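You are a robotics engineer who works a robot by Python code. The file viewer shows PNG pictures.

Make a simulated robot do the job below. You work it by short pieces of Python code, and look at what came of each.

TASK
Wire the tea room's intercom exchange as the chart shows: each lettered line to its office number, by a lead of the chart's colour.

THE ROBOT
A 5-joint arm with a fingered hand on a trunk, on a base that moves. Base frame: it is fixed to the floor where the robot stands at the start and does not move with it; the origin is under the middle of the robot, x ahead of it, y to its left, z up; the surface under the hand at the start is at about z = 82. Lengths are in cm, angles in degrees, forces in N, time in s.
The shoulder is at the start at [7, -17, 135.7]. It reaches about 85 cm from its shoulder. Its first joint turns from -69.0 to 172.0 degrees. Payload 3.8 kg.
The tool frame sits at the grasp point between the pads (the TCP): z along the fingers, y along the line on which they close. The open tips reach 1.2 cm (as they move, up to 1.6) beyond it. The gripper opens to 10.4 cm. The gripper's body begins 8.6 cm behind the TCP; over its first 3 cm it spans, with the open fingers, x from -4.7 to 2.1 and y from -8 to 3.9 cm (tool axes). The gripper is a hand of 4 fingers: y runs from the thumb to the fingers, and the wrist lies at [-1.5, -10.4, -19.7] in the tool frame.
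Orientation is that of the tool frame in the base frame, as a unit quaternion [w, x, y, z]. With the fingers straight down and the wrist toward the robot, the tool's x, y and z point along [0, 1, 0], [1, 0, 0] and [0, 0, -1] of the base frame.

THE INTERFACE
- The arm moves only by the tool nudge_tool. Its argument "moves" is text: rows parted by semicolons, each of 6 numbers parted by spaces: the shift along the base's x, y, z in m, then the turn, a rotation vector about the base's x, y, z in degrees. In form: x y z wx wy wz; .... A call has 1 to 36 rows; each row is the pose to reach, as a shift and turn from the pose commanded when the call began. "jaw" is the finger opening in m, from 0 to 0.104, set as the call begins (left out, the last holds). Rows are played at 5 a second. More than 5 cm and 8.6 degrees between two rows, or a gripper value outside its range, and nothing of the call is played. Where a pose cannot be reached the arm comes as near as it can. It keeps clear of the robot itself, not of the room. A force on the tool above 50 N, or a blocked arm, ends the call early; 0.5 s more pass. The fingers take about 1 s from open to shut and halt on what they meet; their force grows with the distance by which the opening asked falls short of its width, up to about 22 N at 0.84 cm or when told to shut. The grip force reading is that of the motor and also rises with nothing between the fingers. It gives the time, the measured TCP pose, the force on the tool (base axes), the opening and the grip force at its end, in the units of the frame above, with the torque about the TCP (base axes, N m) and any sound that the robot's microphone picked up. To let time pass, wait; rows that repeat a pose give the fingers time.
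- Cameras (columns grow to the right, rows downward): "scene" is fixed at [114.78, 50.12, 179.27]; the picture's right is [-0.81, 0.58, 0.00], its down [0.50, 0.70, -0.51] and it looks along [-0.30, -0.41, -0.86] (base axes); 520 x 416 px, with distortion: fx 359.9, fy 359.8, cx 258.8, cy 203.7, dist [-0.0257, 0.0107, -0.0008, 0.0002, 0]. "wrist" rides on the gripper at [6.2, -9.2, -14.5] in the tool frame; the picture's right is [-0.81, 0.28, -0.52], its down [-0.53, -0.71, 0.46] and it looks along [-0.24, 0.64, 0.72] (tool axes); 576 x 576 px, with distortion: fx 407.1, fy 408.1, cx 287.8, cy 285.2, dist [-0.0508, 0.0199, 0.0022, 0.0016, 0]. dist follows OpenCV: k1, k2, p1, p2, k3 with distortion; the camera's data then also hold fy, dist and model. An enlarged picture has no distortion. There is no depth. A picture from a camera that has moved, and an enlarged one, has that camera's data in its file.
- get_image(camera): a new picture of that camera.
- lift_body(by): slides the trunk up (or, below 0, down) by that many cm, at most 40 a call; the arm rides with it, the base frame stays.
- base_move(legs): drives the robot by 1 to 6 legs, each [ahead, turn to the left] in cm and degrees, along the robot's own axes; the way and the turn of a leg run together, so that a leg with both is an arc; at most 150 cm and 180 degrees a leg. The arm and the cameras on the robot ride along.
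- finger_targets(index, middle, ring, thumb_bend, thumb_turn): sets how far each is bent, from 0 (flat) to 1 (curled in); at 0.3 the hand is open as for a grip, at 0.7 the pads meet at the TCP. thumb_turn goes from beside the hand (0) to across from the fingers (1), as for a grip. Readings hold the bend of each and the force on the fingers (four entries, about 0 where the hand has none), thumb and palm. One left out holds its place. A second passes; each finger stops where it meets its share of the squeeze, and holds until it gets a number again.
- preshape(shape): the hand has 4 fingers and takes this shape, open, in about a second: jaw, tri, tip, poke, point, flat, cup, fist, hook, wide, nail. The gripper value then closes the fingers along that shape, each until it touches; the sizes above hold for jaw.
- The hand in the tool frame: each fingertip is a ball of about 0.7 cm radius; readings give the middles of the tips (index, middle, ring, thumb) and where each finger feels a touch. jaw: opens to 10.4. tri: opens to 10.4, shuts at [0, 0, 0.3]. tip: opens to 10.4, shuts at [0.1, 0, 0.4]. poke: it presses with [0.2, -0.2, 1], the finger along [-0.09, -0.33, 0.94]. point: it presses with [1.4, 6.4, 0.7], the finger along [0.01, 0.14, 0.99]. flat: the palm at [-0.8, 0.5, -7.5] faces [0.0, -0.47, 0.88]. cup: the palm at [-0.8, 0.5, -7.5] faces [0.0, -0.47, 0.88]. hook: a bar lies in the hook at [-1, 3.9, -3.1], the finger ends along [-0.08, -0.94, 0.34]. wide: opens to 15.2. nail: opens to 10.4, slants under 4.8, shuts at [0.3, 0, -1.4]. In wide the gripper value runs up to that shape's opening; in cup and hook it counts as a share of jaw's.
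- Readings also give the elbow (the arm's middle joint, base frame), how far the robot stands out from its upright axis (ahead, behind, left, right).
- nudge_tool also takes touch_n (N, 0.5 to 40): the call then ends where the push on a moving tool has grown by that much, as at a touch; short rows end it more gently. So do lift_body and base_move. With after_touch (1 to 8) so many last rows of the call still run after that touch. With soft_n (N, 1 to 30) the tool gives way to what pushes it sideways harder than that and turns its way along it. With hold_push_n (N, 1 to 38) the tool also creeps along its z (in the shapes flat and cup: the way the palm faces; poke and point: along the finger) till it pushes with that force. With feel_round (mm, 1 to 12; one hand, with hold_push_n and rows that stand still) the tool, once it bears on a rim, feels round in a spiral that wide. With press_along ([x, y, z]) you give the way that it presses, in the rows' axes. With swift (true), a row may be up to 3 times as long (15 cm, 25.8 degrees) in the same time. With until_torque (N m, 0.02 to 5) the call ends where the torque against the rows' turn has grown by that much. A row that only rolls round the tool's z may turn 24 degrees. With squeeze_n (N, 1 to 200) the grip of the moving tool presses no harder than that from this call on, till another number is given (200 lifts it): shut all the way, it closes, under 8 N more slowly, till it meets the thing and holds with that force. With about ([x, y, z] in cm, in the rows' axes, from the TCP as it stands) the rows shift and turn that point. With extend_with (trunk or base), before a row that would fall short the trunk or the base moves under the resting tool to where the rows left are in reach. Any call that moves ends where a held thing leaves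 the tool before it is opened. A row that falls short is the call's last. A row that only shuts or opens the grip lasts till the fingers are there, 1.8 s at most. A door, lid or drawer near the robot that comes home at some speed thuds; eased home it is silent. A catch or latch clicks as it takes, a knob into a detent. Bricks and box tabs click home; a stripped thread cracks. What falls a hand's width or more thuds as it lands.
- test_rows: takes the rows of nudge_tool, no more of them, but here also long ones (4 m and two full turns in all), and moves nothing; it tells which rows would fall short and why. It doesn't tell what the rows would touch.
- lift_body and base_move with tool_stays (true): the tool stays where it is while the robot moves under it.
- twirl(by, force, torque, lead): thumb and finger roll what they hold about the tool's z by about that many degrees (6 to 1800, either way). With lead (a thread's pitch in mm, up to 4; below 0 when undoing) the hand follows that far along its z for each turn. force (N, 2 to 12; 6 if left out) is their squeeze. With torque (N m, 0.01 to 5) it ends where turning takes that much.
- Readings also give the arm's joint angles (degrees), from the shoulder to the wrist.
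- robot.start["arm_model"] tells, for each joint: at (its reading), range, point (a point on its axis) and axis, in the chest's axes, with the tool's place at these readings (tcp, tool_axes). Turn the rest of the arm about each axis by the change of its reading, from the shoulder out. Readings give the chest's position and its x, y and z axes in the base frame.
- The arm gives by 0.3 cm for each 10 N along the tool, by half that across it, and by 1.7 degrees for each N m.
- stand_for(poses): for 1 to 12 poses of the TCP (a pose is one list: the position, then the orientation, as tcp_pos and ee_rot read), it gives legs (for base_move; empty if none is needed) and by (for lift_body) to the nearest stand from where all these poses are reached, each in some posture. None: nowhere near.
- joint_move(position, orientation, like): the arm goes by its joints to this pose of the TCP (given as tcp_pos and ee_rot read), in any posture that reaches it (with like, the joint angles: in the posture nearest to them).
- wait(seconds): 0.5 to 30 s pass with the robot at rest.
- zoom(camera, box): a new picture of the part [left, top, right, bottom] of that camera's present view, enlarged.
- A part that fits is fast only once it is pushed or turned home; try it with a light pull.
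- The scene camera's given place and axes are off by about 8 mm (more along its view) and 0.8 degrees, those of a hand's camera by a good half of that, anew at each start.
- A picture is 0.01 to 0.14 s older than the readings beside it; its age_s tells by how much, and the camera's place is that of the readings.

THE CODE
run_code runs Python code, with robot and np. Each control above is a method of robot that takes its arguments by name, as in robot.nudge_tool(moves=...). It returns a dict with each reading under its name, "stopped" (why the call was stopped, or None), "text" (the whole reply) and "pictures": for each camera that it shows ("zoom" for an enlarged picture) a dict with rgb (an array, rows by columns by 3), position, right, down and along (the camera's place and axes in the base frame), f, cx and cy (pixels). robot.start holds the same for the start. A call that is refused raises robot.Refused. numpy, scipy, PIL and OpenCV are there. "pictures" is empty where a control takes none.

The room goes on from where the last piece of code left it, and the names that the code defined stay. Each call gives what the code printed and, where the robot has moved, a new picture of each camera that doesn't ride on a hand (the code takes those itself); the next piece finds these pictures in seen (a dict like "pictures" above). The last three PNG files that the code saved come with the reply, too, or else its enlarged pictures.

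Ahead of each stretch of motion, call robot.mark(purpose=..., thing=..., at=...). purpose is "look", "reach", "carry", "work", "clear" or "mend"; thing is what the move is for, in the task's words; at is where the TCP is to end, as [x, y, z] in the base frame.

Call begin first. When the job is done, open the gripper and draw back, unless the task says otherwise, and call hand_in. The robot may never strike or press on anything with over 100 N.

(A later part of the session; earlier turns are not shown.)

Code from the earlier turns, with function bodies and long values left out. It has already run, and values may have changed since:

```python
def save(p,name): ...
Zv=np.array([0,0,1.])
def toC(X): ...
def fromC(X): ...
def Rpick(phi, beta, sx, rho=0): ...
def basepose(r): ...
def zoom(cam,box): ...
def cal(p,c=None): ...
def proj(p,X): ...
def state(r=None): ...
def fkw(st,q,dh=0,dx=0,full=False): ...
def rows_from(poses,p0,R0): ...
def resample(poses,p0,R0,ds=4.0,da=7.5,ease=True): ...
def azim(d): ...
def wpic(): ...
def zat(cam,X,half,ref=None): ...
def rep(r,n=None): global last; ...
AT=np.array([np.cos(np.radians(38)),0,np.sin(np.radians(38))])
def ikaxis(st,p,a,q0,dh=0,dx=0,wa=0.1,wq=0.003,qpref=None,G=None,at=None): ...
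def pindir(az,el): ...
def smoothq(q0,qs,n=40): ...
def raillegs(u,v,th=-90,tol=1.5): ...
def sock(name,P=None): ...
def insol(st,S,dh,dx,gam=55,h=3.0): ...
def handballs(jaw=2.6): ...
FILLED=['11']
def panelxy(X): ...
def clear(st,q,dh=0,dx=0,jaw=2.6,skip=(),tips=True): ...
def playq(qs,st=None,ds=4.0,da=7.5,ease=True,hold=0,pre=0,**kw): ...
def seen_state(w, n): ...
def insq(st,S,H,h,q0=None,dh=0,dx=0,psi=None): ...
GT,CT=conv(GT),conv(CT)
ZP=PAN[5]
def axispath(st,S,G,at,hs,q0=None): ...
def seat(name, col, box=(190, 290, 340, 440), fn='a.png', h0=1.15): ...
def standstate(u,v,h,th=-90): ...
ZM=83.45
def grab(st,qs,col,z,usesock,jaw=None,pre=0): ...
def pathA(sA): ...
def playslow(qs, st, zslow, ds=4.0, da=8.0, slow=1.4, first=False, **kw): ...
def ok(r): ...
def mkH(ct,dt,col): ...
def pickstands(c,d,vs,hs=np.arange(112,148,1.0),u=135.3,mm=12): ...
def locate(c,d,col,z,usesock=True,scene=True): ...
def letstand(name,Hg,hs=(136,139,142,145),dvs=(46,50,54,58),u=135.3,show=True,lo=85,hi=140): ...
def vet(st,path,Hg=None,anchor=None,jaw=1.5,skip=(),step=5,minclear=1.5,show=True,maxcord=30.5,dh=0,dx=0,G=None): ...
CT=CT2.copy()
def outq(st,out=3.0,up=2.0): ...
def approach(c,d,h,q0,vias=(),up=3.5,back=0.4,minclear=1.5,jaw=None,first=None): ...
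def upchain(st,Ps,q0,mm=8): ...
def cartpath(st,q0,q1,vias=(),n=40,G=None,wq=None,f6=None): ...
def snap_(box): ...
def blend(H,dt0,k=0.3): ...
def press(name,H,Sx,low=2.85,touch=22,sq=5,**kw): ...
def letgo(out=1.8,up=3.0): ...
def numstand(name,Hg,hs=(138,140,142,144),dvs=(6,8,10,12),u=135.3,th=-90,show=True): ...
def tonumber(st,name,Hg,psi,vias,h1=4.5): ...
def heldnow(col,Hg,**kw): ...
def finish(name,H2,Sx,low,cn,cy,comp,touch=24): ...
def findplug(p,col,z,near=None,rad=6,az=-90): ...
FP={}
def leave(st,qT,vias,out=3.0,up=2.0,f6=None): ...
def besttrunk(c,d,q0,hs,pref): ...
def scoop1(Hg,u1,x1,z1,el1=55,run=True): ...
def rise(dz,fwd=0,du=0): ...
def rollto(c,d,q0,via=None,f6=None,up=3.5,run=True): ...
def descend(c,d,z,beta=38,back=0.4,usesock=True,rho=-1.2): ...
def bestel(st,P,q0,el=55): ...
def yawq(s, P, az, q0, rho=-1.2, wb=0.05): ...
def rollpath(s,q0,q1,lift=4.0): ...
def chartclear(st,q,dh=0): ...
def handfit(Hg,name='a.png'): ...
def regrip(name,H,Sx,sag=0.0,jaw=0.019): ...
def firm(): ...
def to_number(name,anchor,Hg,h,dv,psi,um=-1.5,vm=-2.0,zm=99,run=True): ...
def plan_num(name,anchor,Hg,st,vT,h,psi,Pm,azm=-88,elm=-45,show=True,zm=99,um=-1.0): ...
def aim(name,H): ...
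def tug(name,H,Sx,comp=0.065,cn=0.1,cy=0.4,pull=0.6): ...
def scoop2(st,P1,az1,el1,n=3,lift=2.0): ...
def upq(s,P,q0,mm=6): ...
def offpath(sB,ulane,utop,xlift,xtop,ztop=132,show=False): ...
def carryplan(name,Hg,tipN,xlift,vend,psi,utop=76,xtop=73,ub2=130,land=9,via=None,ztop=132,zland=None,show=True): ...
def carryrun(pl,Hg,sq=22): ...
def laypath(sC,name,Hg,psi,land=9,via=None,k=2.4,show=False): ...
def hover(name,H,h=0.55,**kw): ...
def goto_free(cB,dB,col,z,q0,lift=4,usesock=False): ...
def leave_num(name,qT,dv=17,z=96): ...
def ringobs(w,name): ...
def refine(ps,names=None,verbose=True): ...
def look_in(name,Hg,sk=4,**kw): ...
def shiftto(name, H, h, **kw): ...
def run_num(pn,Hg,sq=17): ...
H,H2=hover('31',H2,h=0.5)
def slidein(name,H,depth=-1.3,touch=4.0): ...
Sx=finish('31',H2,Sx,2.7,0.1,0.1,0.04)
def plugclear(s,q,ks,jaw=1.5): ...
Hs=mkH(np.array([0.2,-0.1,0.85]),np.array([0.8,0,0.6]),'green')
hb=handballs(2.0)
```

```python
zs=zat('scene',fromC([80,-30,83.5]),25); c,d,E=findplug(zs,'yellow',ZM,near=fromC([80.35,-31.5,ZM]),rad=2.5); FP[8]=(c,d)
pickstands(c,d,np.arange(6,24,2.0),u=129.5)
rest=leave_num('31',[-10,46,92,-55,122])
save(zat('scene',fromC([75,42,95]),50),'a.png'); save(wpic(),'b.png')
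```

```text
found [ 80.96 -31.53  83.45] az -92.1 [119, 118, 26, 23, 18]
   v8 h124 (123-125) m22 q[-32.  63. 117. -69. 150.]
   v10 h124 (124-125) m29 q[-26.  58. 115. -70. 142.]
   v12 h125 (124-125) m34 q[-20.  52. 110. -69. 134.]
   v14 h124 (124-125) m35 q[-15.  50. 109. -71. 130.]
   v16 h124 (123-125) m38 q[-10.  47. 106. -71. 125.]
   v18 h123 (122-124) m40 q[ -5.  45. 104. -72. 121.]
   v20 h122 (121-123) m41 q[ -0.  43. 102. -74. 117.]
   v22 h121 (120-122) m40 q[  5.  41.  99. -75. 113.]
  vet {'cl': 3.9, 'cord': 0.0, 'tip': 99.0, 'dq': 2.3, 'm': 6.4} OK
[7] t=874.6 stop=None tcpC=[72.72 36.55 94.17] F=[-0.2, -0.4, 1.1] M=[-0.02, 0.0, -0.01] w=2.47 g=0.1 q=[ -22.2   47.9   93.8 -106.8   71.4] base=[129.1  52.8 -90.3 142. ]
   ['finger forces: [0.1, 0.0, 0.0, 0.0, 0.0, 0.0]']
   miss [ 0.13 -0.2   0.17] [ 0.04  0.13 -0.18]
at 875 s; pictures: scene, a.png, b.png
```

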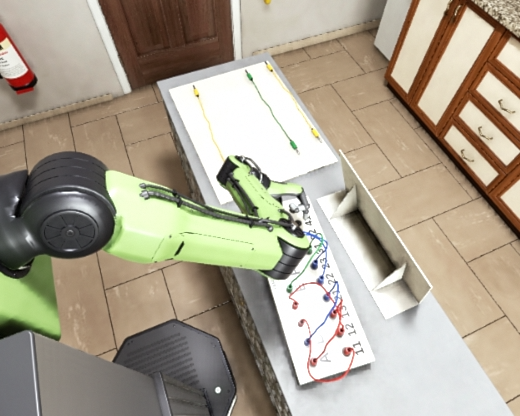

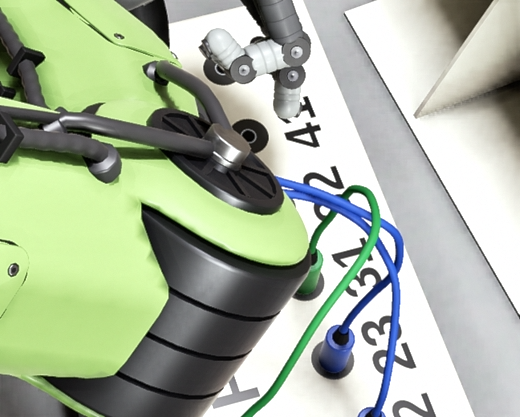

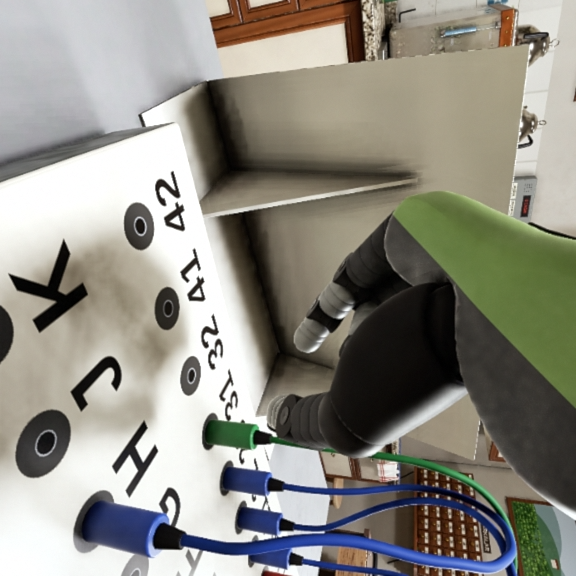

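```python
robot.mark(purpose='reach',thing='yellow lead for line G',at=list(np.round(c,1)))
r=playq(rest,state())
legs=raillegs(129.8,15); print(legs); r=robot.base_move(legs=legs); rep(r)
h,q=besttrunk(c,d,[-12,48,107,-71,127],np.arange(121,132),128)
approach(c,d,h,q)
c3,d3=locate(c,d,'yellow',ZM,usesock=False); save(wpic(),'b.png')
st,qs,e=descend(c3,d3,ZM,usesock=False,rho=-0.8)
```

```text
[13] t=877.7 stop=None tcpC=[76.3   6.01 96.94] F=[0.1, -0.5, -0.2] M=[0.0, 0.0, -0.01] w=2.47 g=0.1 q=[ -9.9  45.9  91.9 -55.  121.9] base=[129.1  52.8 -90.3 142. ]
   ['finger forces: [0.0, 0.0, 0.0, 0.0, 0.0, 0.0]']
   miss [-0.03 -0.09  0.  ] [ 0.05 -0.14 -0.17]
[[37.8, 0]]
[None] t=880.2 stop=None tcpC=[ 76.26 -31.58  97.04] F=[0.4, 0.2, -0.7] M=[0.0, 0.03, -0.01] w=2.47 g=0.0 q=[-10.2  46.1  92.1 -55.1 122.2] base=[128.9  15.1 -90.3 142. ]
   ['finger forces: [0.0, 0.0, 0.0, 0.0, 0.0, 0.0]']
  trunk 123 [-12.  49. 110. -73. 127.] [ 0.1  0.1 -0. ] 34
  pre-pick [-11.  51. 115. -81. 128.] [-2.1 -2.5  0.4]
  vet {'cl': 13.2, 'cord': 0.0, 'tip': 99.0, 'dq': 0.6, 'm': 29.1} OK
[4] t=881.5 stop=None tcpC=[ 81.31 -30.89 106.83] F=[-0.6, 0.7, 0.9] M=[0.02, 0.0, -0.05] w=2.47 g=0.1 q=[-10.7  50.8 115.3 -81.4 128.1] base=[129.1  15.  -90.2 142.1]
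   ['finger forces: [0.0, 0.0, 0.1, 0.0, 0.1, 0.1]']
   miss [ 0.21 -0.07  0.09] [-0.05  0.15  0.03]
[None] t=884.1 stop=None tcpC=[ 81.44 -30.94  87.93] F=[-0.6, -0.2, 0.3] M=[0.0, 0.0, 0.02] w=2.47 g=0.1 q=[-10.7  50.7 115.3 -81.2 128.1] base=[129.1  14.9 -90.2 123.2]
   ['finger forces: [0.0, 0.1, 0.1, 0.1, 0.0, 0.0]']
  scores [75, 75, 75, 75, 74, 37, 32, 31, 23]
  fit: edges [array([28, 12, 10,  5])] cost 0.7 dims 
  moved by [-0.02 -0.1   0.  ] 0.2 now [ 80.94 -31.63  83.45] -91.8
  from 3.72 side 0.41 [-13.  49. 109. -72. 127.] roll -1.0 yaw 0.7 pitch -0.1 ('table', 0.9, 13) margin 35
at 884 s; pictures: scene, a.png, b.png
```

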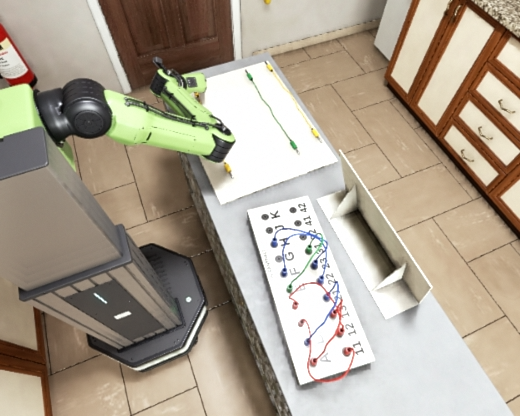

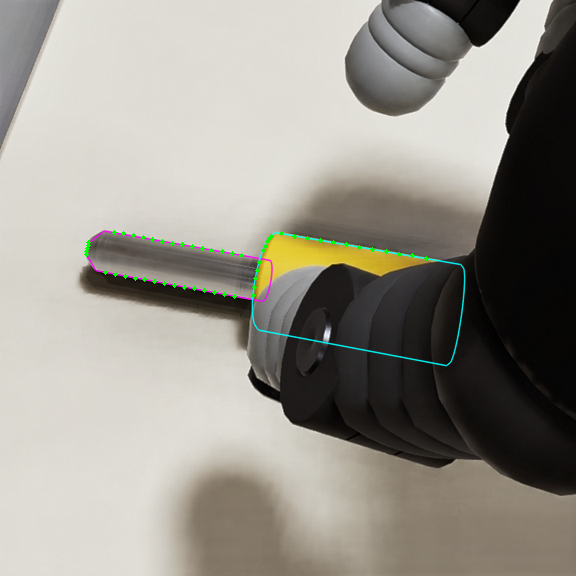

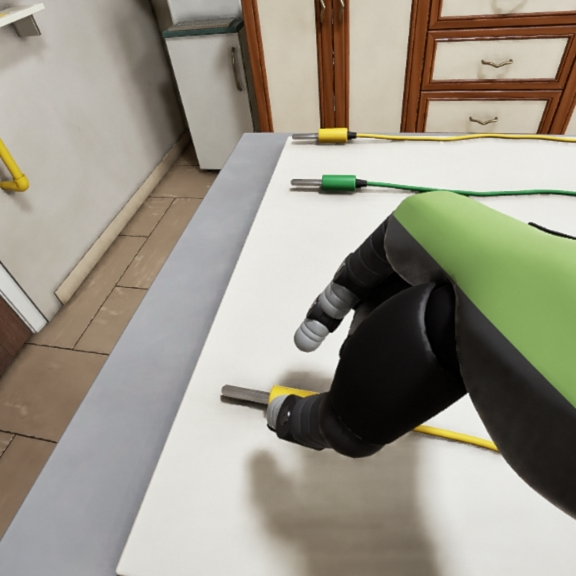

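```python
ct,dt=grab(st,qs,'yellow',ZM,False)
Hg=mkH(ct,dt,'yellow'); st=state(); vb=basepose(last)[1]
s=dict(st); s['c']=st['c']+Zv*12
p1=scoop2(s,[76,vb-54,103],-85,46,lift=0); vet(s,p1,Hg,step=8)
```

```text
[18] t=887.4 stop=stopped in row 14: the force on the tool changed by as much as was asked; the commanded pose now lies on the row's line, as far along as the tool got tcpC=[ 80.9  -30.93  84.14] F=[-0.2, 0.6, 1.0] M=[0.01, -0.01, 0.0] w=2.53 g=0.1 q=[-12.6  49.  109.5 -72.2 126.4] base=[129.1  14.9 -90.2 123.2]
   ['finger forces: [0.7, 0.0, 0.1, 0.1, 0.1, 0.0]', 'touch: [[-0.5, 2.14, 1.07], -, -, -]', "stopped in row 14: the force on the tool changed by as much as was asked; the commanded pose now lies on the row's line, as far along as the tool got"]
[[-0.02, 2.0, 0.29], [-0.76, -0.41, -4.83], [-2.51, -0.74, -5.49], [0.0, -2.09, 0.37]]
  grip point over the axis -0.08 rho -0.9
[5] t=888.9 stop=None tcpC=[ 80.88 -30.83  84.18] F=[0.7, -0.1, 3.5] M=[-0.01, -0.02, -0.05] w=0.82 g=7.7 q=[-12.7  48.9 109.5 -72.  126.5] base=[129.1  15.  -90.2 123.2]
   ['mean force: [-0.45, 0.16, 3.49]', 'finger forces: [10.4, 0.0, 0.0, 0.0, 8.8, 0.1]', 'touch: [[-0.02, 0.88, 0.58], -, -, [-0.01, -0.76, 0.38]]']
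   miss [-0.02  0.1   0.14] [-0.08 -0.02  0.08]
[[0.16, 1.19, 0.45], [-0.87, -0.38, -5.13], [-2.47, -0.68, -6.06], [0.02, -1.24, 0.35]] contacts outward [0.21 0.04]
  scores [97, 96, 96, 96, 38, 37, 36, 33, 33, 31]
  fit: edges [array([28, 19, 15,  5])] cost 1.3 dims 
  in hand [ 0.22 -0.04  0.87] [ 0.79 -0.03  0.61] angle 37.7 height 0.03 0.001
  depth -0.21
    [-17.  55. 107. -58. 141.] [ 79.5 -33.   97.2] az-88 el11 ('table', 13.9, 13) m 31  tip11.4
    [-20.  61. 103. -43. 154.] [ 78.7 -35.1  99.2] az-87 el21 ('table', 14.9, 13) m 18  tip14.2
    [-21.  65.  96. -27. 164.] [ 77.6 -36.4 100.5] az-85 el28 ('table', 15.3, 13) m 8  tip16.0
    [-19.  63.  87. -10. 164.] [ 77.  -37.5 101.3] az-81 el34 ('table', 15.6, 13) m 8  tip17.3
    [-12.  58.  76.   8. 164.] [ 76. -39. 103.] az-81 el45 ('table', 16.2, 16) m 8  tip19.7
  vet {'cl': 12.4, 'cord': 0.0, 'tip': 9.0, 'dq': 2.2, 'm': 8.0} OK
at 889 s; pictures: scene, b.png
```

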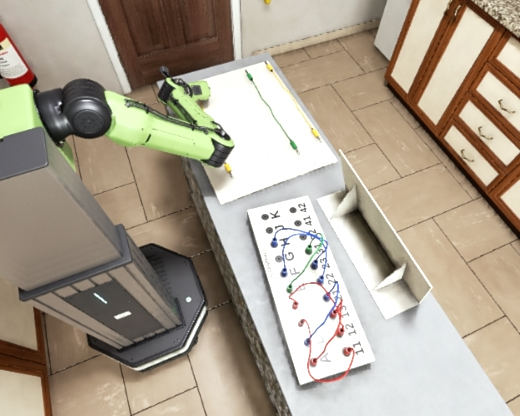

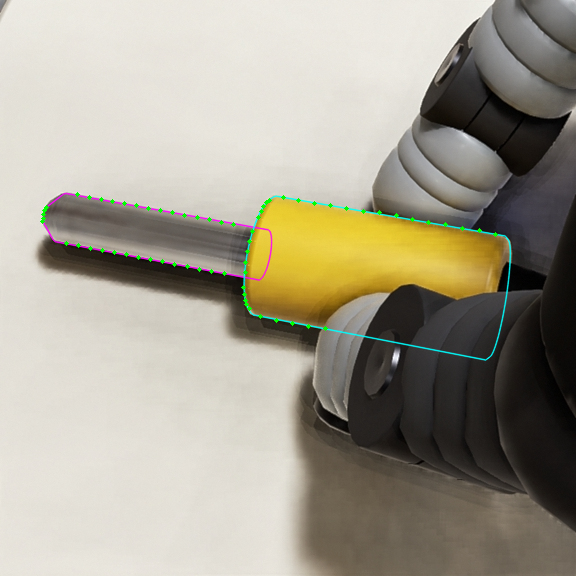

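```python
p1=scoop2(st,[76,vb-55,93.5],-85,46); assert vet(st,p1,Hg,step=8,minclear=0)
robot.mark(purpose='carry',thing='yellow lead, plug for line G',at=list(np.round(sock('G')+Zv*7,1)))
r=playq(p1,st,ds=3.5,squeeze_n=20); ok(r); print(r['fingertips'])
r=robot.lift_body(by=round(135.5-basepose(last)[3],1)); rep(r); ok(r)
H3=handfit(Hg,'b.png')
zs=zat('scene',fromC([79,-8,83.5]),40); save(zs,'a.png')
```

```text
[-15.  55. 110. -65. 138.] [ 79.6 -32.8  86.3] az-89 el8 ('table', 3.1, 0) m 34  tip0.3
    [-19.  61. 104. -47. 153.] [ 78.5 -35.3  88. ] az-87 el20 ('table', 3.8, 13) m 19  tip2.9
    [-21.  66.  99. -31. 164.] [ 77.6 -37.1  90.1] az-85 el28 ('table', 5.1, 13) m 8  tip5.7
    [-18.  65.  90. -13. 164.] [ 77.1 -38.6  91.3] az-79 el34 ('table', 5.7, 13) m 8  tip7.3
    [-11.  61.  78.   6. 164.] [ 76.  -40.   93.5] az-77 el46 ('table', 6.8, 16) m 8  tip10.2
  vet {'cl': 1.5, 'cord': 0.0, 'tip': -2.0, 'dq': 2.6, 'm': 8.0} OK
[10] t=891.9 stop=None tcpC=[ 75.48 -39.37  93.59] F=[-0.9, 0.2, 0.3] M=[0.0, 0.04, -0.02] w=0.66 g=8.9 q=[-11.2  60.8  77.7   6.7 163.9] base=[129.   14.9 -90.2 123.2]
   ['finger forces: [8.5, 0.1, 0.0, 0.0, 8.3, 0.0]', 'touch: [[0.06, 0.75, 0.43], -, -, [0.06, -0.64, 0.36]]']
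   miss [-0.15 -0.02 -0.21] [-0.09 -0.22  0.17]
[[0.08, 1.19, 0.52], [-0.86, -0.22, -5.77], [-2.51, -0.48, -6.6], [0.01, -1.2, 0.33]]
[None] t=893.9 stop=None tcpC=[ 75.55 -39.32 106.04] F=[0.4, -0.2, -0.2] M=[0.01, 0.0, 0.01] w=0.66 g=9.1 q=[-11.2  61.1  77.8   6.5 164.2] base=[129.   15.  -90.2 135.2]
   ['finger forces: [8.5, 0.0, 0.0, 0.0, 8.3, 0.0]', 'touch: [[0.1, 0.81, 0.54], -, -, [0.03, -0.66, 0.41]]']
  in hand [ 0.19 -0.05  0.86] [ 0.79 -0.02  0.62] depth -0.21
at 894 s; pictures: scene, b.png, a.png
```

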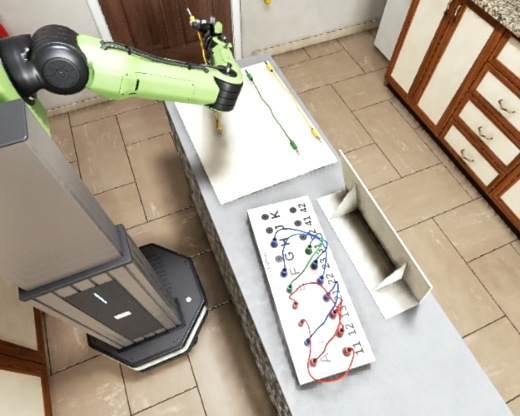

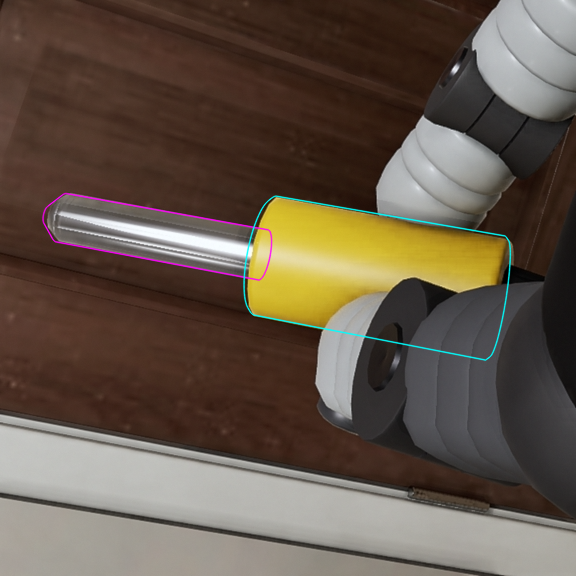

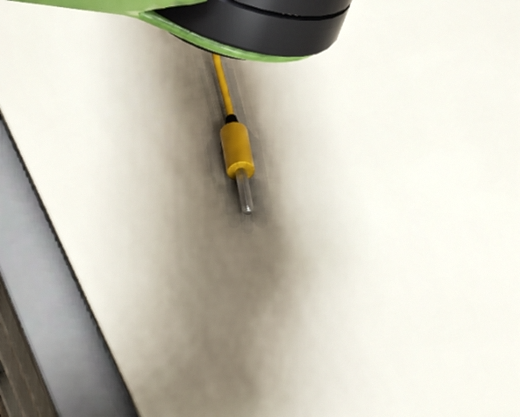

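```python
import inspect
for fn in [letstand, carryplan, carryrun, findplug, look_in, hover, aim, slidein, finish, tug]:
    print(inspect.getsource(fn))
print(FILLED)
```

```text
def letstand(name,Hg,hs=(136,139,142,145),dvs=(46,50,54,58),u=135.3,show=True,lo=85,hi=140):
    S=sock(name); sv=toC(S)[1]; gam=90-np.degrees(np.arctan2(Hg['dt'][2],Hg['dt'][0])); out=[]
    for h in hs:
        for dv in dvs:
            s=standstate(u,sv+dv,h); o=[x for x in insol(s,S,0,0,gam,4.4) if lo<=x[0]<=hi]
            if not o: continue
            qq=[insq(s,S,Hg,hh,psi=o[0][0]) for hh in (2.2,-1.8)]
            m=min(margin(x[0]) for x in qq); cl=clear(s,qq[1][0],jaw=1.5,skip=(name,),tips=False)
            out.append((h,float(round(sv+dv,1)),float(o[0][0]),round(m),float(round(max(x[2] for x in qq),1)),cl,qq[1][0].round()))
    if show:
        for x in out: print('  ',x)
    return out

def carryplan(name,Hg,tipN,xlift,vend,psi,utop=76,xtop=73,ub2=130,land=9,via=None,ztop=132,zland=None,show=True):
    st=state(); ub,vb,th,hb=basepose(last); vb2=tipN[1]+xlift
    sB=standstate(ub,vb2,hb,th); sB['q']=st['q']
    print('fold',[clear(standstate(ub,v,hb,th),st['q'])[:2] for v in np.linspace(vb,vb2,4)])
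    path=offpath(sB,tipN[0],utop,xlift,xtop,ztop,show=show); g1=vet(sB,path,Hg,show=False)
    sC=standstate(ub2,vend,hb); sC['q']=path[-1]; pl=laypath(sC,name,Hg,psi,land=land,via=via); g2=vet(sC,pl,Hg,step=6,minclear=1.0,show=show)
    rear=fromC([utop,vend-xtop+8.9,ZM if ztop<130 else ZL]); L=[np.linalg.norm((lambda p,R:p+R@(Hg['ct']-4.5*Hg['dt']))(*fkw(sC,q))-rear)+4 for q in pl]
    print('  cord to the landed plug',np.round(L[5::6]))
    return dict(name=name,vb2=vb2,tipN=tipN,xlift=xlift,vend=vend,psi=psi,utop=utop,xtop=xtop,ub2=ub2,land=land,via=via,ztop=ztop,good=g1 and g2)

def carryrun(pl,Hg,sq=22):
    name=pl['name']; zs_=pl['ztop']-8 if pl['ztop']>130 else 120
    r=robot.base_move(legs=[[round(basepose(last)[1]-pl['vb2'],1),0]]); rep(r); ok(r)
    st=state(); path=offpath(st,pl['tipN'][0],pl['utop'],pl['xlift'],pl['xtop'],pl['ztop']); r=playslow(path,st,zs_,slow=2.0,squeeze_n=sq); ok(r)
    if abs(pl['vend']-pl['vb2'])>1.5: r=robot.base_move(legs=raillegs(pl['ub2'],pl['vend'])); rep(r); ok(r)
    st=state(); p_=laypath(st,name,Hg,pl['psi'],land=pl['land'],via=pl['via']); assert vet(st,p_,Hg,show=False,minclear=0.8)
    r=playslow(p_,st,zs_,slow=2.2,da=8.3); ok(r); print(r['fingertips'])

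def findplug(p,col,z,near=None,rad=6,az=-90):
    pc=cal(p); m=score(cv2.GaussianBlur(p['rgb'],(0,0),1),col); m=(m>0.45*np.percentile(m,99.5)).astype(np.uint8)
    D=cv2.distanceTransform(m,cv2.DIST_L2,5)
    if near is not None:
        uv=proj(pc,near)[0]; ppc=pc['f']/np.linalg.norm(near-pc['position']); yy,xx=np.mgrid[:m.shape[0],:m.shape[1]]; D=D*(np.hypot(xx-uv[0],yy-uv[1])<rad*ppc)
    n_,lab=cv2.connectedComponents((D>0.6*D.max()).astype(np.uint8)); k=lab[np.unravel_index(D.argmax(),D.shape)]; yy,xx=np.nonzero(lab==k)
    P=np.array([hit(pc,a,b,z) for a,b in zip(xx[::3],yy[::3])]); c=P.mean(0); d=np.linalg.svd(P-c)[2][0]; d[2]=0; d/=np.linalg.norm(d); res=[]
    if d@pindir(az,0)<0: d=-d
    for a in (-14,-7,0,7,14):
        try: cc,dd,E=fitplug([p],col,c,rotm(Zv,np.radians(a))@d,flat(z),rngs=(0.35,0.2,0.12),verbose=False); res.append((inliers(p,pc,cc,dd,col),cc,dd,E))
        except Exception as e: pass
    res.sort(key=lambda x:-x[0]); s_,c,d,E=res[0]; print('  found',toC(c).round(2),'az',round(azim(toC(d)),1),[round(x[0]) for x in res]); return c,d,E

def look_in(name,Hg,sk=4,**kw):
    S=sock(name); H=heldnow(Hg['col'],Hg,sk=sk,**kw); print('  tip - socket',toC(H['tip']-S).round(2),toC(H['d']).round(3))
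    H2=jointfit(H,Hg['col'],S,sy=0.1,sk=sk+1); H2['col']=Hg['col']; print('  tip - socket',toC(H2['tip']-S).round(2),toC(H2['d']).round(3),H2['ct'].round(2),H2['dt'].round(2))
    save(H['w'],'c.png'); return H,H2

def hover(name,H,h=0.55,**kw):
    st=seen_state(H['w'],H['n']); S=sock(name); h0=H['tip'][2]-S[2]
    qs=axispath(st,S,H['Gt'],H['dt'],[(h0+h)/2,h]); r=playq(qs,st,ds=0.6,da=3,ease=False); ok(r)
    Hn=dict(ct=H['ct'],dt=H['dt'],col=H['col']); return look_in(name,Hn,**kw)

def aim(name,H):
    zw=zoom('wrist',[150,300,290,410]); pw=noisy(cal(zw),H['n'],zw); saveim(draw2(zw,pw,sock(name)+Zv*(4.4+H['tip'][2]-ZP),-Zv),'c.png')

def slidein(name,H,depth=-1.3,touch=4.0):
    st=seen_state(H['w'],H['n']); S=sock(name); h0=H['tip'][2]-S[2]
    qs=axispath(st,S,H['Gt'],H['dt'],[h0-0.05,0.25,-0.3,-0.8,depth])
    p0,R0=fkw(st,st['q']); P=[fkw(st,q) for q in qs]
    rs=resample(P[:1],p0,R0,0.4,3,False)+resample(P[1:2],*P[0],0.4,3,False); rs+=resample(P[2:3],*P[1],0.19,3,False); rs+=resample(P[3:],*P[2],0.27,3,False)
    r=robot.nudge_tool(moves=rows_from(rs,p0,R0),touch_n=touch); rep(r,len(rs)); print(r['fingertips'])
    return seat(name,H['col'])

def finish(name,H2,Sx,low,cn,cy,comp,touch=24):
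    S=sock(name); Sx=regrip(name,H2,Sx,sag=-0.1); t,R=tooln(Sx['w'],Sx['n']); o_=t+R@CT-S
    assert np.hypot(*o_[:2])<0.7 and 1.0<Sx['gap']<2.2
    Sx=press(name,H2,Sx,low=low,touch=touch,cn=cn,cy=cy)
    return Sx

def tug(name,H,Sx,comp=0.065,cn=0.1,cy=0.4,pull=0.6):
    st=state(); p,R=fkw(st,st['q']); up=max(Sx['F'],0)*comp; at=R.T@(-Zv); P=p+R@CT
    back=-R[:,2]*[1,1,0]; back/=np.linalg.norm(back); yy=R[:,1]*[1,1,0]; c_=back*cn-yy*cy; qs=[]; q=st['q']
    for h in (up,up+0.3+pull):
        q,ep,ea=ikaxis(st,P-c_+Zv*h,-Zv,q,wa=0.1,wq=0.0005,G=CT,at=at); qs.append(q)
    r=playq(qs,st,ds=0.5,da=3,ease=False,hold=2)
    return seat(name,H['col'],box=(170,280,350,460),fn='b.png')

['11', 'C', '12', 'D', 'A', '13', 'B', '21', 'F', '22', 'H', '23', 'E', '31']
at 894 s; pictures: none, as the robot has not moved
```

```python
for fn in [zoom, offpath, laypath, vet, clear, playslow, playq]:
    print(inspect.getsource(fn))
sc=robot.get_image(camera='scene')['pictures']['scene']; save(sc,'a.png')
print(zs['rgb'].shape, zs['f'], zs['cx'], zs['cy'])
print(proj(cal(sc),fromC([79,-12,ZM])))
letstand('G',Hg,hs=(135,),dvs=(42,45,47,49,52),u=129.5)
```

```text
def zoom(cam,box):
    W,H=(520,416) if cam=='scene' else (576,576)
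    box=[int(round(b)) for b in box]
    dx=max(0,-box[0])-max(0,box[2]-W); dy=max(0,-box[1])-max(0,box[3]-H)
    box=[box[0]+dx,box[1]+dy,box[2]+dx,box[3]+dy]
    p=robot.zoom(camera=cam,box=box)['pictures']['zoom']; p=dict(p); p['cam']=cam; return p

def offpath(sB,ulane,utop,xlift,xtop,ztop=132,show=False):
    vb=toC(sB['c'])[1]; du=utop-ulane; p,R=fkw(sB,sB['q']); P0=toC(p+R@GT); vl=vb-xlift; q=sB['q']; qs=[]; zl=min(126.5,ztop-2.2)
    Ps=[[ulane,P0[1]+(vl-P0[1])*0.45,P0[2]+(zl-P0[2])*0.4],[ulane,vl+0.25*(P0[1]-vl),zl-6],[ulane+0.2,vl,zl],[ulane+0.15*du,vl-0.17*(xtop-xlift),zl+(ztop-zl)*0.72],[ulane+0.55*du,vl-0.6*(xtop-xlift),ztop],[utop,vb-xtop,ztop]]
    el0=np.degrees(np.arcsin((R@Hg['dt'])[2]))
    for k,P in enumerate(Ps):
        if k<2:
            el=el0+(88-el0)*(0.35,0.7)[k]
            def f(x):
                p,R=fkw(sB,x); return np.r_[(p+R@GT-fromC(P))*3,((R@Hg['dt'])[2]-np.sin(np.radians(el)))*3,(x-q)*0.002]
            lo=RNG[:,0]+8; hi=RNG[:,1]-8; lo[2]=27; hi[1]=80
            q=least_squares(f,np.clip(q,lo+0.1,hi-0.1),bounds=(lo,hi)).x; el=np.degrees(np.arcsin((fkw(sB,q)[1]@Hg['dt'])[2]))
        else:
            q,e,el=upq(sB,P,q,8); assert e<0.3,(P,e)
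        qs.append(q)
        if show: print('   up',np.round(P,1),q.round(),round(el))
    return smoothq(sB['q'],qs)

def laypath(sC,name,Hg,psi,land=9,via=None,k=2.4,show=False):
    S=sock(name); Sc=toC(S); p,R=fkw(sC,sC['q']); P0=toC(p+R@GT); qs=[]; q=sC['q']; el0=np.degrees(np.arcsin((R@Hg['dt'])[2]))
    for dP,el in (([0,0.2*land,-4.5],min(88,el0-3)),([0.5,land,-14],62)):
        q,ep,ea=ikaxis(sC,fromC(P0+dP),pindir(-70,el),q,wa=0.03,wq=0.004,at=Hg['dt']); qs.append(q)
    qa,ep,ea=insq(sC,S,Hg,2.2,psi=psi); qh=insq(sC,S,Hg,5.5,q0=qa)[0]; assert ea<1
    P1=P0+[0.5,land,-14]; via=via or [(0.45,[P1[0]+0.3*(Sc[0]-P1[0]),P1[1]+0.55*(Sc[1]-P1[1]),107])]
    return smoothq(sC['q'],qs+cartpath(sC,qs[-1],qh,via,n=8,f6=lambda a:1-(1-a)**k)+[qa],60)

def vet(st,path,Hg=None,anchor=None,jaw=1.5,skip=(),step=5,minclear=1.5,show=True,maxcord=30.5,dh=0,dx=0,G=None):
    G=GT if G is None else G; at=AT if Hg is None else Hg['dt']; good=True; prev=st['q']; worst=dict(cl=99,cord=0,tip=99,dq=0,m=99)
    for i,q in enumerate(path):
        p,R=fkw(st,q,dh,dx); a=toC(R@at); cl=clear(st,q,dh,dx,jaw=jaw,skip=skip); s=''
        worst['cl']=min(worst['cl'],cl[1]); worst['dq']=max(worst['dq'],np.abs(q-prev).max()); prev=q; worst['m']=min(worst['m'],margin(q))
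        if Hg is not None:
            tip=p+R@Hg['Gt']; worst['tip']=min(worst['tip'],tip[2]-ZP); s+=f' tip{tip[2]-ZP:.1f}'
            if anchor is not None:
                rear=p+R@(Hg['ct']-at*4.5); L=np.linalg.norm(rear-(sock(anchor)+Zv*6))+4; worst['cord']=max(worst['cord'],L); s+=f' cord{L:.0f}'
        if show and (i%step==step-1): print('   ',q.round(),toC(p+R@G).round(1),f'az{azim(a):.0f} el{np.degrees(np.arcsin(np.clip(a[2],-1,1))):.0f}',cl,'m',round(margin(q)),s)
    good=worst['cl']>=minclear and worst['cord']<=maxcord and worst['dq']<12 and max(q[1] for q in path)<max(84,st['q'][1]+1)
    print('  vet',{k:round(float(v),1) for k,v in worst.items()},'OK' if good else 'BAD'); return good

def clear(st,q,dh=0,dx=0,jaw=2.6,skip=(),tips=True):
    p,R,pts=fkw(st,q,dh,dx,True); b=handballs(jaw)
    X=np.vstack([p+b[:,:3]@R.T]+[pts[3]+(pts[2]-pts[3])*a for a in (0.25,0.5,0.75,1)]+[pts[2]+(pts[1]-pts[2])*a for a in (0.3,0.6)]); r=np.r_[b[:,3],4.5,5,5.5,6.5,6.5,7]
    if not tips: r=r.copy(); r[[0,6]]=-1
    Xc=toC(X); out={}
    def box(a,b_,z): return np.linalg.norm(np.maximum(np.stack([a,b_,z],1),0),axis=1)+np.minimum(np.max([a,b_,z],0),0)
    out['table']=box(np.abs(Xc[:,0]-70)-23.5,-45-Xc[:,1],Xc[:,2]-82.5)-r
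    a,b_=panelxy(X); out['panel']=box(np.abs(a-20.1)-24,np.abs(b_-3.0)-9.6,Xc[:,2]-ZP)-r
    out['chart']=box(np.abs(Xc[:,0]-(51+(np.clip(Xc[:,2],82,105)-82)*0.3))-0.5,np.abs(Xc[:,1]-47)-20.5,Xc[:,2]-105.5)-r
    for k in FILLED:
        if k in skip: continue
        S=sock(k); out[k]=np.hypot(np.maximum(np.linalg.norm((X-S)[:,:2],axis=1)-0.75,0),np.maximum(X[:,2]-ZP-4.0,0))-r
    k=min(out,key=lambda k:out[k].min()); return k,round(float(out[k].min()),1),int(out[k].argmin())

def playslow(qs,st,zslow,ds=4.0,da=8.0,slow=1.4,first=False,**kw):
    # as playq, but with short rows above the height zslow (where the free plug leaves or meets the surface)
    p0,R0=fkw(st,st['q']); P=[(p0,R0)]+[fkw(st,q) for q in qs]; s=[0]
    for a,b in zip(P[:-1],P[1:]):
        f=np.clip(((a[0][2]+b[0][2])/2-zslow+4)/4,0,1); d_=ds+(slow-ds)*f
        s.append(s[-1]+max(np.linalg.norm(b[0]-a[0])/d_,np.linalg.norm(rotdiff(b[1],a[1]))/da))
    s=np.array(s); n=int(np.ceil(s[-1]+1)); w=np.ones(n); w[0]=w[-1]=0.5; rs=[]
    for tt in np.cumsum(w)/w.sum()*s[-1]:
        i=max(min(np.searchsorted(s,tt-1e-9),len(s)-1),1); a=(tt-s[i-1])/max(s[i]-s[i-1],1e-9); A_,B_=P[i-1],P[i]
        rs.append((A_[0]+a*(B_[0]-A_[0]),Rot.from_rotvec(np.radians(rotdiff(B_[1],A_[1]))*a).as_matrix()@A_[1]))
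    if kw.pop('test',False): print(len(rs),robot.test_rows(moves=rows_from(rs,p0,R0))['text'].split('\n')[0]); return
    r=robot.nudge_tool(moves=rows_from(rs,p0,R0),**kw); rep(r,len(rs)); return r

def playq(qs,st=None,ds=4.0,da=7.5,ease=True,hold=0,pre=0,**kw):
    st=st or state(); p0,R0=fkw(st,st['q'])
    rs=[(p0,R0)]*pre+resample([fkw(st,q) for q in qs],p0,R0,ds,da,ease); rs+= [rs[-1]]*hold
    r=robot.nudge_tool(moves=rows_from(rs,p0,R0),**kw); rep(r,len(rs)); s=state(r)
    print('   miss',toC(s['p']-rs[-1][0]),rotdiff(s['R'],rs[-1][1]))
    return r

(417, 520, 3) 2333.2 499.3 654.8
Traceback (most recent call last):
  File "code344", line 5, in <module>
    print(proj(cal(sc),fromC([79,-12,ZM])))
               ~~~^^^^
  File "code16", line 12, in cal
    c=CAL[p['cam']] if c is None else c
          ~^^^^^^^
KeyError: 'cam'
at 894 s; pictures: a.png
```

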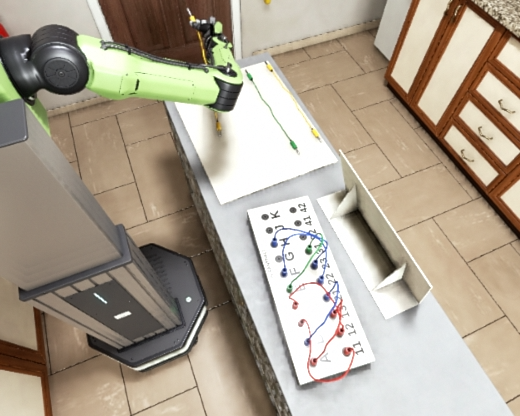

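```python
zs=zoom('scene',[180,95,260,160]); save(zs,'a.png')
cN,dN,E=findplug(zs,'yellow',ZM,near=fromC([79,-12,ZM]),rad=5,az=90); tipN=toC(cN+dN*4.4); print(tipN)
letstand('G',Hg,hs=(135,),dvs=(42,45,47,49,52),u=129.5)
zp=zoom('scene',[240,190,370,294]); save(zp,'b.png')
```

```text
found [ 78.86 -12.43  83.45] az 82.4 [35, 28, 28, 17, 12]
[79.44 -8.07 83.45]
   (135, 87.5, 132.0, 33, 0.0, ('F', 0.2, 8), array([-25.,  53.,  95., -10.,  -8.]))
   (135, 89.5, 122.0, 42, 0.0, ('F', 0.2, 8), array([-18.,  47.,  96., -21., -11.]))
   (135, 91.5, 116.0, 43, 0.0, ('F', 0.3, 8), array([-12.,  43.,  94., -26., -15.]))
   (135, 94.5, 112.0, 47, 0.0, ('F', 0.3, 7), array([ -5.,  38.,  90., -30., -20.]))
at 894 s; pictures: a.png, b.png
```

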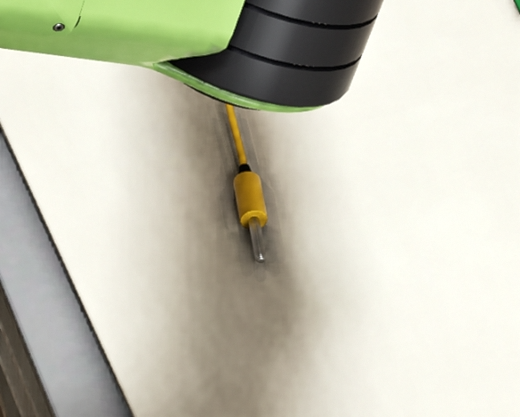

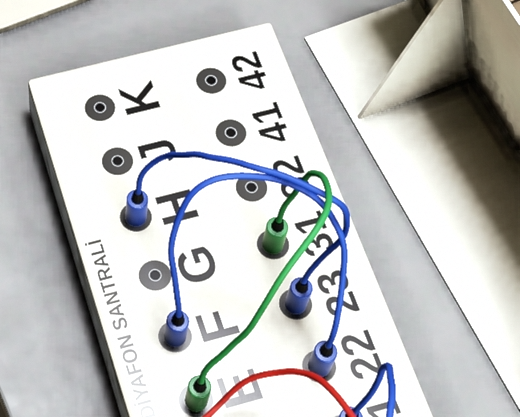

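```python
print(Hg['ct'],Hg['dt'],Hg['Gt'],CT,GT,AT)
print(handballs(1.5).round(1))
```

```text
[ 0.22 -0.04  0.87] [ 0.79 -0.03  0.61] [ 3.73 -0.16  3.58] [0.12 0.05 0.33] [-0.22  0.1   0.8 ] [0.79 0.   0.62]
[[  0.    1.5   0.9   0.8]
 [  0.2   2.2  -1.    0.9]
 [  0.4   2.9  -2.3   0.8]
 [  0.6   3.6  -3.6   1. ]
 [  0.8   3.4  -5.5   1. ]
 [  1.    3.   -7.5   1.2]
 [  0.   -1.5   0.9   0.8]
 [  0.   -1.9  -1.2   1. ]
 [  0.   -2.4  -3.2   1. ]
 [  0.   -2.9  -5.3   1.5]
 [  0.   -3.6  -8.5   2.3]
 [ -1.1   2.6  -2.3   1. ]
 [ -0.9   0.3  -2.8   0.9]
 [ -3.    2.3  -2.8   1. ]
 [ -2.7   0.1  -3.4   0.9]
 [ -3.    2.4  -5.5   1. ]
 [ -3.    1.8  -8.3   1.7]
 [  0.6   1.8  -8.3   1.7]
 [ -1.3  -1.5 -11.    3.4]
 [ -1.5  -6.  -14.    3.8]
 [ -1.5 -10.4 -19.7   4.6]
 [  6.5 -10.  -15.4   2. ]]
at 894 s; pictures: none, as the robot has not moved
```

```python
S=sock('G'); gam=90-np.degrees(np.arctan2(Hg['dt'][2],Hg['dt'][0]))
for h in (135,138,141):
  for dv in (45,47,49,52,56):
    s=standstate(129.5,toC(S)[1]+dv,h); o=[x for x in insol(s,S,0,0,gam,4.4) if 85<=x[0]<=140]
    if not o: continue
    q1=insq(s,S,Hg,-1.3,psi=o[0][0])[0]
    p,R=fkw(s,q1); at=R.T@(-Zv)
    q2=ikaxis(s,S+Zv*2.35,-Zv,q1,wa=0.1,wq=0.0005,G=CT,at=at)[0]
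    print(h,dv,o[0][0],q1.round(),plugclear(s,q1,['F','H']),plugclear(s,q2,['F','H']),toC(R[:,1]).round(2))
```

```text
135 45 132.0 [-26.  55.  96.  -9.  -7.] {'F': (0.4, 8), 'H': (2.1, 0)} {'F': (-0.6, 8), 'H': (1.7, 0)} [ 0.67 -0.74  0.03]
135 47 122.0 [-19.  48.  97. -21. -11.] {'F': (0.5, 8), 'H': (1.9, 0)} {'F': (-0.4, 8), 'H': (1.6, 0)} [ 0.55 -0.83  0.03]
135 49 116.0 [-13.  43.  95. -27. -14.] {'F': (0.7, 8), 'H': (1.8, 0)} {'F': (-0.2, 8), 'H': (1.5, 0)} [ 0.48 -0.88  0.03]
135 52 112.0 [ -5.  38.  91. -31. -19.] {'F': (0.8, 7), 'H': (1.7, 0)} {'F': (-0.1, 8), 'H': (1.5, 0)} [ 0.42 -0.91  0.03]
135 56 110.0 [  4.  33.  83. -32. -26.] {'F': (0.8, 7), 'H': (1.7, 0)} {'F': (0.1, 8), 'H': (1.5, 0)} [ 0.39 -0.92  0.03]
138 45 126.0 [-22.  47.  92. -11. -13.] {'F': (0.5, 8), 'H': (2.0, 0)} {'F': (-0.5, 8), 'H': (1.6, 0)} [ 0.61 -0.79  0.03]
138 47 122.0 [-16.  43.  91. -18. -16.] {'F': (0.5, 8), 'H': (1.9, 0)} {'F': (-0.4, 8), 'H': (1.6, 0)} [ 0.54 -0.84  0.03]
138 49 118.0 [-11.  40.  89. -22. -18.] {'F': (0.6, 8), 'H': (1.8, 0)} {'F': (-0.3, 8), 'H': (1.5, 0)} [ 0.49 -0.87  0.03]
138 52 114.0 [ -4.  36.  85. -25. -23.] {'F': (0.7, 7), 'H': (1.7, 0)} {'F': (-0.1, 8), 'H': (1.5, 0)} [ 0.44 -0.9   0.03]
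138 56 112.0 [  5.  31.  77. -26. -28.] {'F': (0.8, 7), 'H': (1.7, 0)} {'F': (-0.0, 8), 'H': (1.5, 0)} [ 0.41 -0.91  0.03]
141 45 124.0 [-18.  42.  86.  -9. -18.] {'F': (0.5, 8), 'H': (1.9, 0)} {'F': (-0.5, 8), 'H': (1.6, 0)} [ 0.58 -0.81  0.03]
141 47 120.0 [-14.  39.  85. -13. -20.] {'F': (0.6, 8), 'H': (1.8, 0)} {'F': (-0.4, 8), 'H': (1.6, 0)} [ 0.54 -0.84  0.03]
141 49 118.0 [ -9.  36.  82. -16. -22.] {'F': (0.6, 8), 'H': (1.8, 0)} {'F': (-0.3, 8), 'H': (1.5, 0)} [ 0.5  -0.87  0.03]
141 52 116.0 [ -3.  33.  78. -19. -26.] {'F': (0.7, 8), 'H': (1.7, 0)} {'F': (-0.2, 8), 'H': (1.5, 0)} [ 0.46 -0.89  0.03]
141 56 114.0 [  6.  29.  70. -19. -30.] {'F': (0.8, 7), 'H': (1.7, 0)} {'F': (-0.1, 8), 'H': (1.5, 0)} [ 0.43 -0.9   0.03]
at 894 s; pictures: none, as the robot has not moved
```

```python
for (vend,xtop,psi) in ((89.5,78,122),(91.5,80,116),(91.5,81.5,116),(93,82,114)):
    print(vend,xtop,psi)
    try:
        plan=carryplan('G',Hg,tipN,67,vend,psi,utop=76,xtop=xtop,ub2=129.5,ztop=127.5,via=[(0.45,[79,29,106])],show=(vend==91.5 and xtop==80))
    except AssertionError as e: print('assert',e)
```

```text
89.5 78 122
fold [('table', 18.9), ('table', 18.9), ('chart', 16.1), ('chart', 11.8)]
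  vet {'cl': 12.6, 'cord': 0.0, 'tip': 24.2, 'dq': 3.2, 'm': 7.8} OK
  vet {'cl': 3.1, 'cord': 0.0, 'tip': 2.2, 'dq': 3.8, 'm': 25.0} OK
  cord to the landed plug [34. 31. 30. 30. 30. 30. 31. 31. 32. 31.]
91.5 80 116
fold [('table', 18.9), ('table', 18.9), ('chart', 16.1), ('chart', 11.8)]
   up [ 79.4  -1.5 113.5] [  1.  54.  79.   8. 164.] 61
   up [ 79.4  -5.1 119.3] [ 15.  47.  69.  18. 163.] 74
   up [ 79.6  -8.1 125.3] [ 31.  40.  53.  34. 155.] 90
   up [ 78.9 -10.3 126.9] [ 36.  38.  50.  31. 151.] 90
   up [ 77.5 -15.9 127.5] [ 53.  32.  27.  35. 137.] 89
   up [ 76.  -21.1 127.5] [ 60.  30.  27.  12. 129.] 74
  vet {'cl': 12.7, 'cord': 0.0, 'tip': 24.4, 'dq': 4.4, 'm': 7.8} OK
    [ 49.  32.  29.  19. 121.] [ 76.   14.9 118.7] az-73 el67 ('chart', 14.9, 16) m 27  tip36.3
    [ 32.  36.  47.  14. 128.] [ 77.1  19.8 113.7] az-69 el64 ('chart', 13.0, 16) m 44  tip31.2
    [ 24.  39.  60.   4. 119.] [ 77.7  21.8 112.2] az-59 el50 ('chart', 13.2, 16) m 53  tip29.1
    [ 18.  43.  71.  -9. 103.] [ 78.1  23.7 110.3] az-54 el30 ('chart', 14.0, 16) m 66  tip25.9
    [ 13.  45.  80. -20.  87.] [ 78.5  26.2 108.2] az-51 el10 ('chart', 15.6, 16) m 64  tip22.2
    [  8.  47.  88. -29.  68.] [ 79.   29.1 105.9] az-49 el-11 ('H', 15.1, 6) m 56  tip18.1
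    [  3.  48.  95. -36.  48.] [ 79.5  32.5 103.5] az-47 el-34 ('H', 11.4, 6) m 49  tip13.9
    [ -2.  49. 100. -40.  27.] [ 79.9  36.2 101. ] az-43 el-56 ('H', 8.4, 6) m 44  tip10.0
    [-10.  50. 105. -42.   5.] [80.4 40.5 98.3] az-37 el-80 ('H', 6.7, 0) m 39  tip6.6
    [-14.  48. 101. -34.  -9.] [80.5 42.3 94. ] az83 el-90 ('H', 3.0, 0) m 43  tip2.2
  vet {'cl': 3.0, 'cord': 0.0, 'tip': 2.2, 'dq': 4.0, 'm': 23.9} OK
  cord to the landed plug [36. 31. 30. 30. 30. 30. 31. 31. 32. 31.]
91.5 81.5 116
fold [('table', 18.9), ('table', 18.9), ('chart', 16.1), ('chart', 11.8)]
  vet {'cl': 12.8, 'cord': 0.0, 'tip': 24.5, 'dq': 4.7, 'm': 7.8} OK
  vet {'cl': 3.0, 'cord': 0.0, 'tip': 2.2, 'dq': 4.5, 'm': 23.2} OK
  cord to the landed plug [38. 31. 30. 30. 30. 31. 32. 33. 33. 32.]
93 82 114
fold [('table', 18.9), ('table', 18.9), ('chart', 16.1), ('chart', 11.8)]
  vet {'cl': 12.8, 'cord': 0.0, 'tip': 24.5, 'dq': 4.8, 'm': 7.8} OK
  vet {'cl': 3.0, 'cord': 0.0, 'tip': 2.2, 'dq': 4.8, 'm': 23.2} OK
  cord to the landed plug [39. 31. 30. 30. 30. 30. 31. 32. 33. 31.]
at 894 s; pictures: none, as the robot has not moved
```

```python
plan=carryplan('G',Hg,tipN,67,91.5,116,utop=76,xtop=80.5,ub2=129.5,ztop=127.5,via=[(0.42,[80.3,28,105]),(0.75,[83.4,38,99.8])],show=True)
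```

```text
fold [('table', 18.9), ('table', 18.9), ('chart', 16.1), ('chart', 11.8)]
   up [ 79.4  -1.5 113.5] [  1.  54.  79.   8. 164.] 61
   up [ 79.4  -5.1 119.3] [ 15.  47.  69.  18. 163.] 74
   up [ 79.6  -8.1 125.3] [ 31.  40.  53.  34. 155.] 90
   up [ 78.9 -10.4 126.9] [ 36.  38.  49.  31. 151.] 90
   up [ 77.5 -16.2 127.5] [ 53.  31.  27.  34. 137.] 88
   up [ 76.  -21.6 127.5] [ 61.  29.  27.   9. 129.] 72
  vet {'cl': 12.8, 'cord': 0.0, 'tip': 24.4, 'dq': 4.5, 'm': 7.8} OK
    [ 51.  32.  28.  17. 119.] [ 76.1  14.1 119.3] az-73 el66 ('chart', 15.5, 16) m 26  tip36.8
    [ 34.  35.  45.  14. 127.] [ 77.   19.3 113.7] az-69 el63 ('chart', 13.0, 16) m 43  tip31.1
    [ 26.  38.  58.   4. 117.] [ 77.9  21.1 111.7] az-59 el50 ('chart', 13.4, 16) m 55  tip28.6
    [ 20.  41.  69.  -9. 102.] [ 78.6  23.1 109.3] az-55 el30 ('chart', 14.2, 16) m 64  tip24.9
    [ 14.  43.  79. -20.  85.] [ 79.5  25.7 106.8] az-52 el10 ('A', 15.7, 25) m 65  tip20.8
    [  8.  44.  88. -29.  67.] [ 80.7  29.1 104.3] az-48 el-11 ('H', 13.9, 6) m 56  tip16.6
    [  0.  47.  98. -36.  49.] [ 82.3  33.5 102. ] az-43 el-32 ('H', 10.0, 6) m 46  tip12.6
    [ -7.  49. 105. -40.  29.] [83.4 37.9 99.9] az-37 el-55 ('H', 7.8, 6) m 39  tip9.0
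    [-12.  50. 107. -42.   6.] [82.  41.2 98. ] az-32 el-79 ('H', 6.7, 0) m 37  tip6.3
    [-14.  48. 101. -34.  -9.] [80.5 42.3 94. ] az83 el-90 ('H', 3.0, 0) m 43  tip2.2
  vet {'cl': 3.0, 'cord': 0.0, 'tip': 2.2, 'dq': 4.3, 'm': 23.6} OK
  cord to the landed plug [36. 31. 30. 29. 29. 29. 31. 32. 33. 31.]
at 894 s; pictures: none, as the robot has not moved
```

```python
HH=5.5
def laypath(sC,name,Hg,psi,land=9,via=None,k=2.4,show=False):
    S=sock(name); Sc=toC(S); p,R=fkw(sC,sC['q']); P0=toC(p+R@GT); qs=[]; q=sC['q']; el0=np.degrees(np.arcsin((R@Hg['dt'])[2]))
    for dP,el in (([0,0.2*land,-4.5],min(88,el0-3)),([0.5,land,-14],62)):
        q,ep,ea=ikaxis(sC,fromC(P0+dP),pindir(-70,el),q,wa=0.03,wq=0.004,at=Hg['dt']); qs.append(q)
    qa,ep,ea=insq(sC,S,Hg,2.2,psi=psi); qh=insq(sC,S,Hg,HH,q0=qa)[0]; assert ea<1
    P1=P0+[0.5,land,-14]; via=via or [(0.45,[P1[0]+0.3*(Sc[0]-P1[0]),P1[1]+0.55*(Sc[1]-P1[1]),107])]
    return smoothq(sC['q'],qs+cartpath(sC,qs[-1],qh,via,n=8,f6=lambda a:1-(1-a)**k)+[qa],60)
HH=3.2
plan=carryplan('G',Hg,tipN,67,91,117,utop=76,xtop=80.5,ub2=129.5,ztop=127.5,via=[(0.42,[80.5,27,104]),(0.75,[83.6,37.5,97.3])],show=True)
```

```text
fold [('table', 18.9), ('table', 18.9), ('chart', 16.1), ('chart', 11.8)]
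   up [ 79.4  -1.5 113.5] [  1.  54.  79.   8. 164.] 61
   up [ 79.4  -5.1 119.3] [ 15.  47.  69.  18. 163.] 74
   up [ 79.6  -8.1 125.3] [ 31.  40.  53.  34. 155.] 90
   up [ 78.9 -10.4 126.9] [ 36.  38.  49.  31. 151.] 90
   up [ 77.5 -16.2 127.5] [ 53.  31.  27.  34. 137.] 88
   up [ 76.  -21.6 127.5] [ 61.  29.  27.   9. 129.] 72
  vet {'cl': 12.8, 'cord': 0.0, 'tip': 24.4, 'dq': 4.5, 'm': 7.8} OK
    [ 52.  31.  27.  17. 119.] [ 76.2  13.4 119.8] az-73 el66 ('chart', 16.0, 18) m 25  tip37.3
    [ 35.  35.  44.  15. 127.] [ 76.8  18.5 113.9] az-70 el64 ('chart', 12.9, 16) m 42  tip31.4
    [ 27.  38.  56.   6. 119.] [ 77.9  20.4 111.8] az-60 el52 ('chart', 13.3, 16) m 53  tip28.8
    [ 21.  40.  66.  -5. 102.] [ 78.6  22.1 109.1] az-54 el33 ('chart', 14.0, 16) m 63  tip24.9
    [ 15.  41.  75. -14.  86.] [ 79.6  24.5 106.4] az-50 el13 ('A', 15.3, 24) m 64  tip20.7
    [  9.  43.  84. -22.  68.] [ 80.8  27.7 103.5] az-47 el-7 ('H', 13.9, 7) m 60  tip16.1
    [  1.  45.  92. -28.  51.] [ 82.3  31.9 100.5] az-42 el-27 ('H', 9.3, 6) m 52  tip11.4
    [ -7.  47. 100. -32.  32.] [83.6 36.4 97.9] az-36 el-49 ('H', 5.9, 6) m 44  tip7.4
    [-12.  49. 104. -34.  12.] [82.9 40.  96. ] az-30 el-71 ('H', 4.8, 6) m 40  tip4.5
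    [-16.  49. 102. -32.  -8.] [80.5 42.3 94. ] az83 el-90 ('H', 3.0, 0) m 42  tip2.2
  vet {'cl': 3.0, 'cord': 0.0, 'tip': 2.2, 'dq': 4.0, 'm': 23.6} OK
  cord to the landed plug [37. 31. 30. 28. 28. 28. 29. 30. 32. 32.]
at 894 s; pictures: none, as the robot has not moved
```

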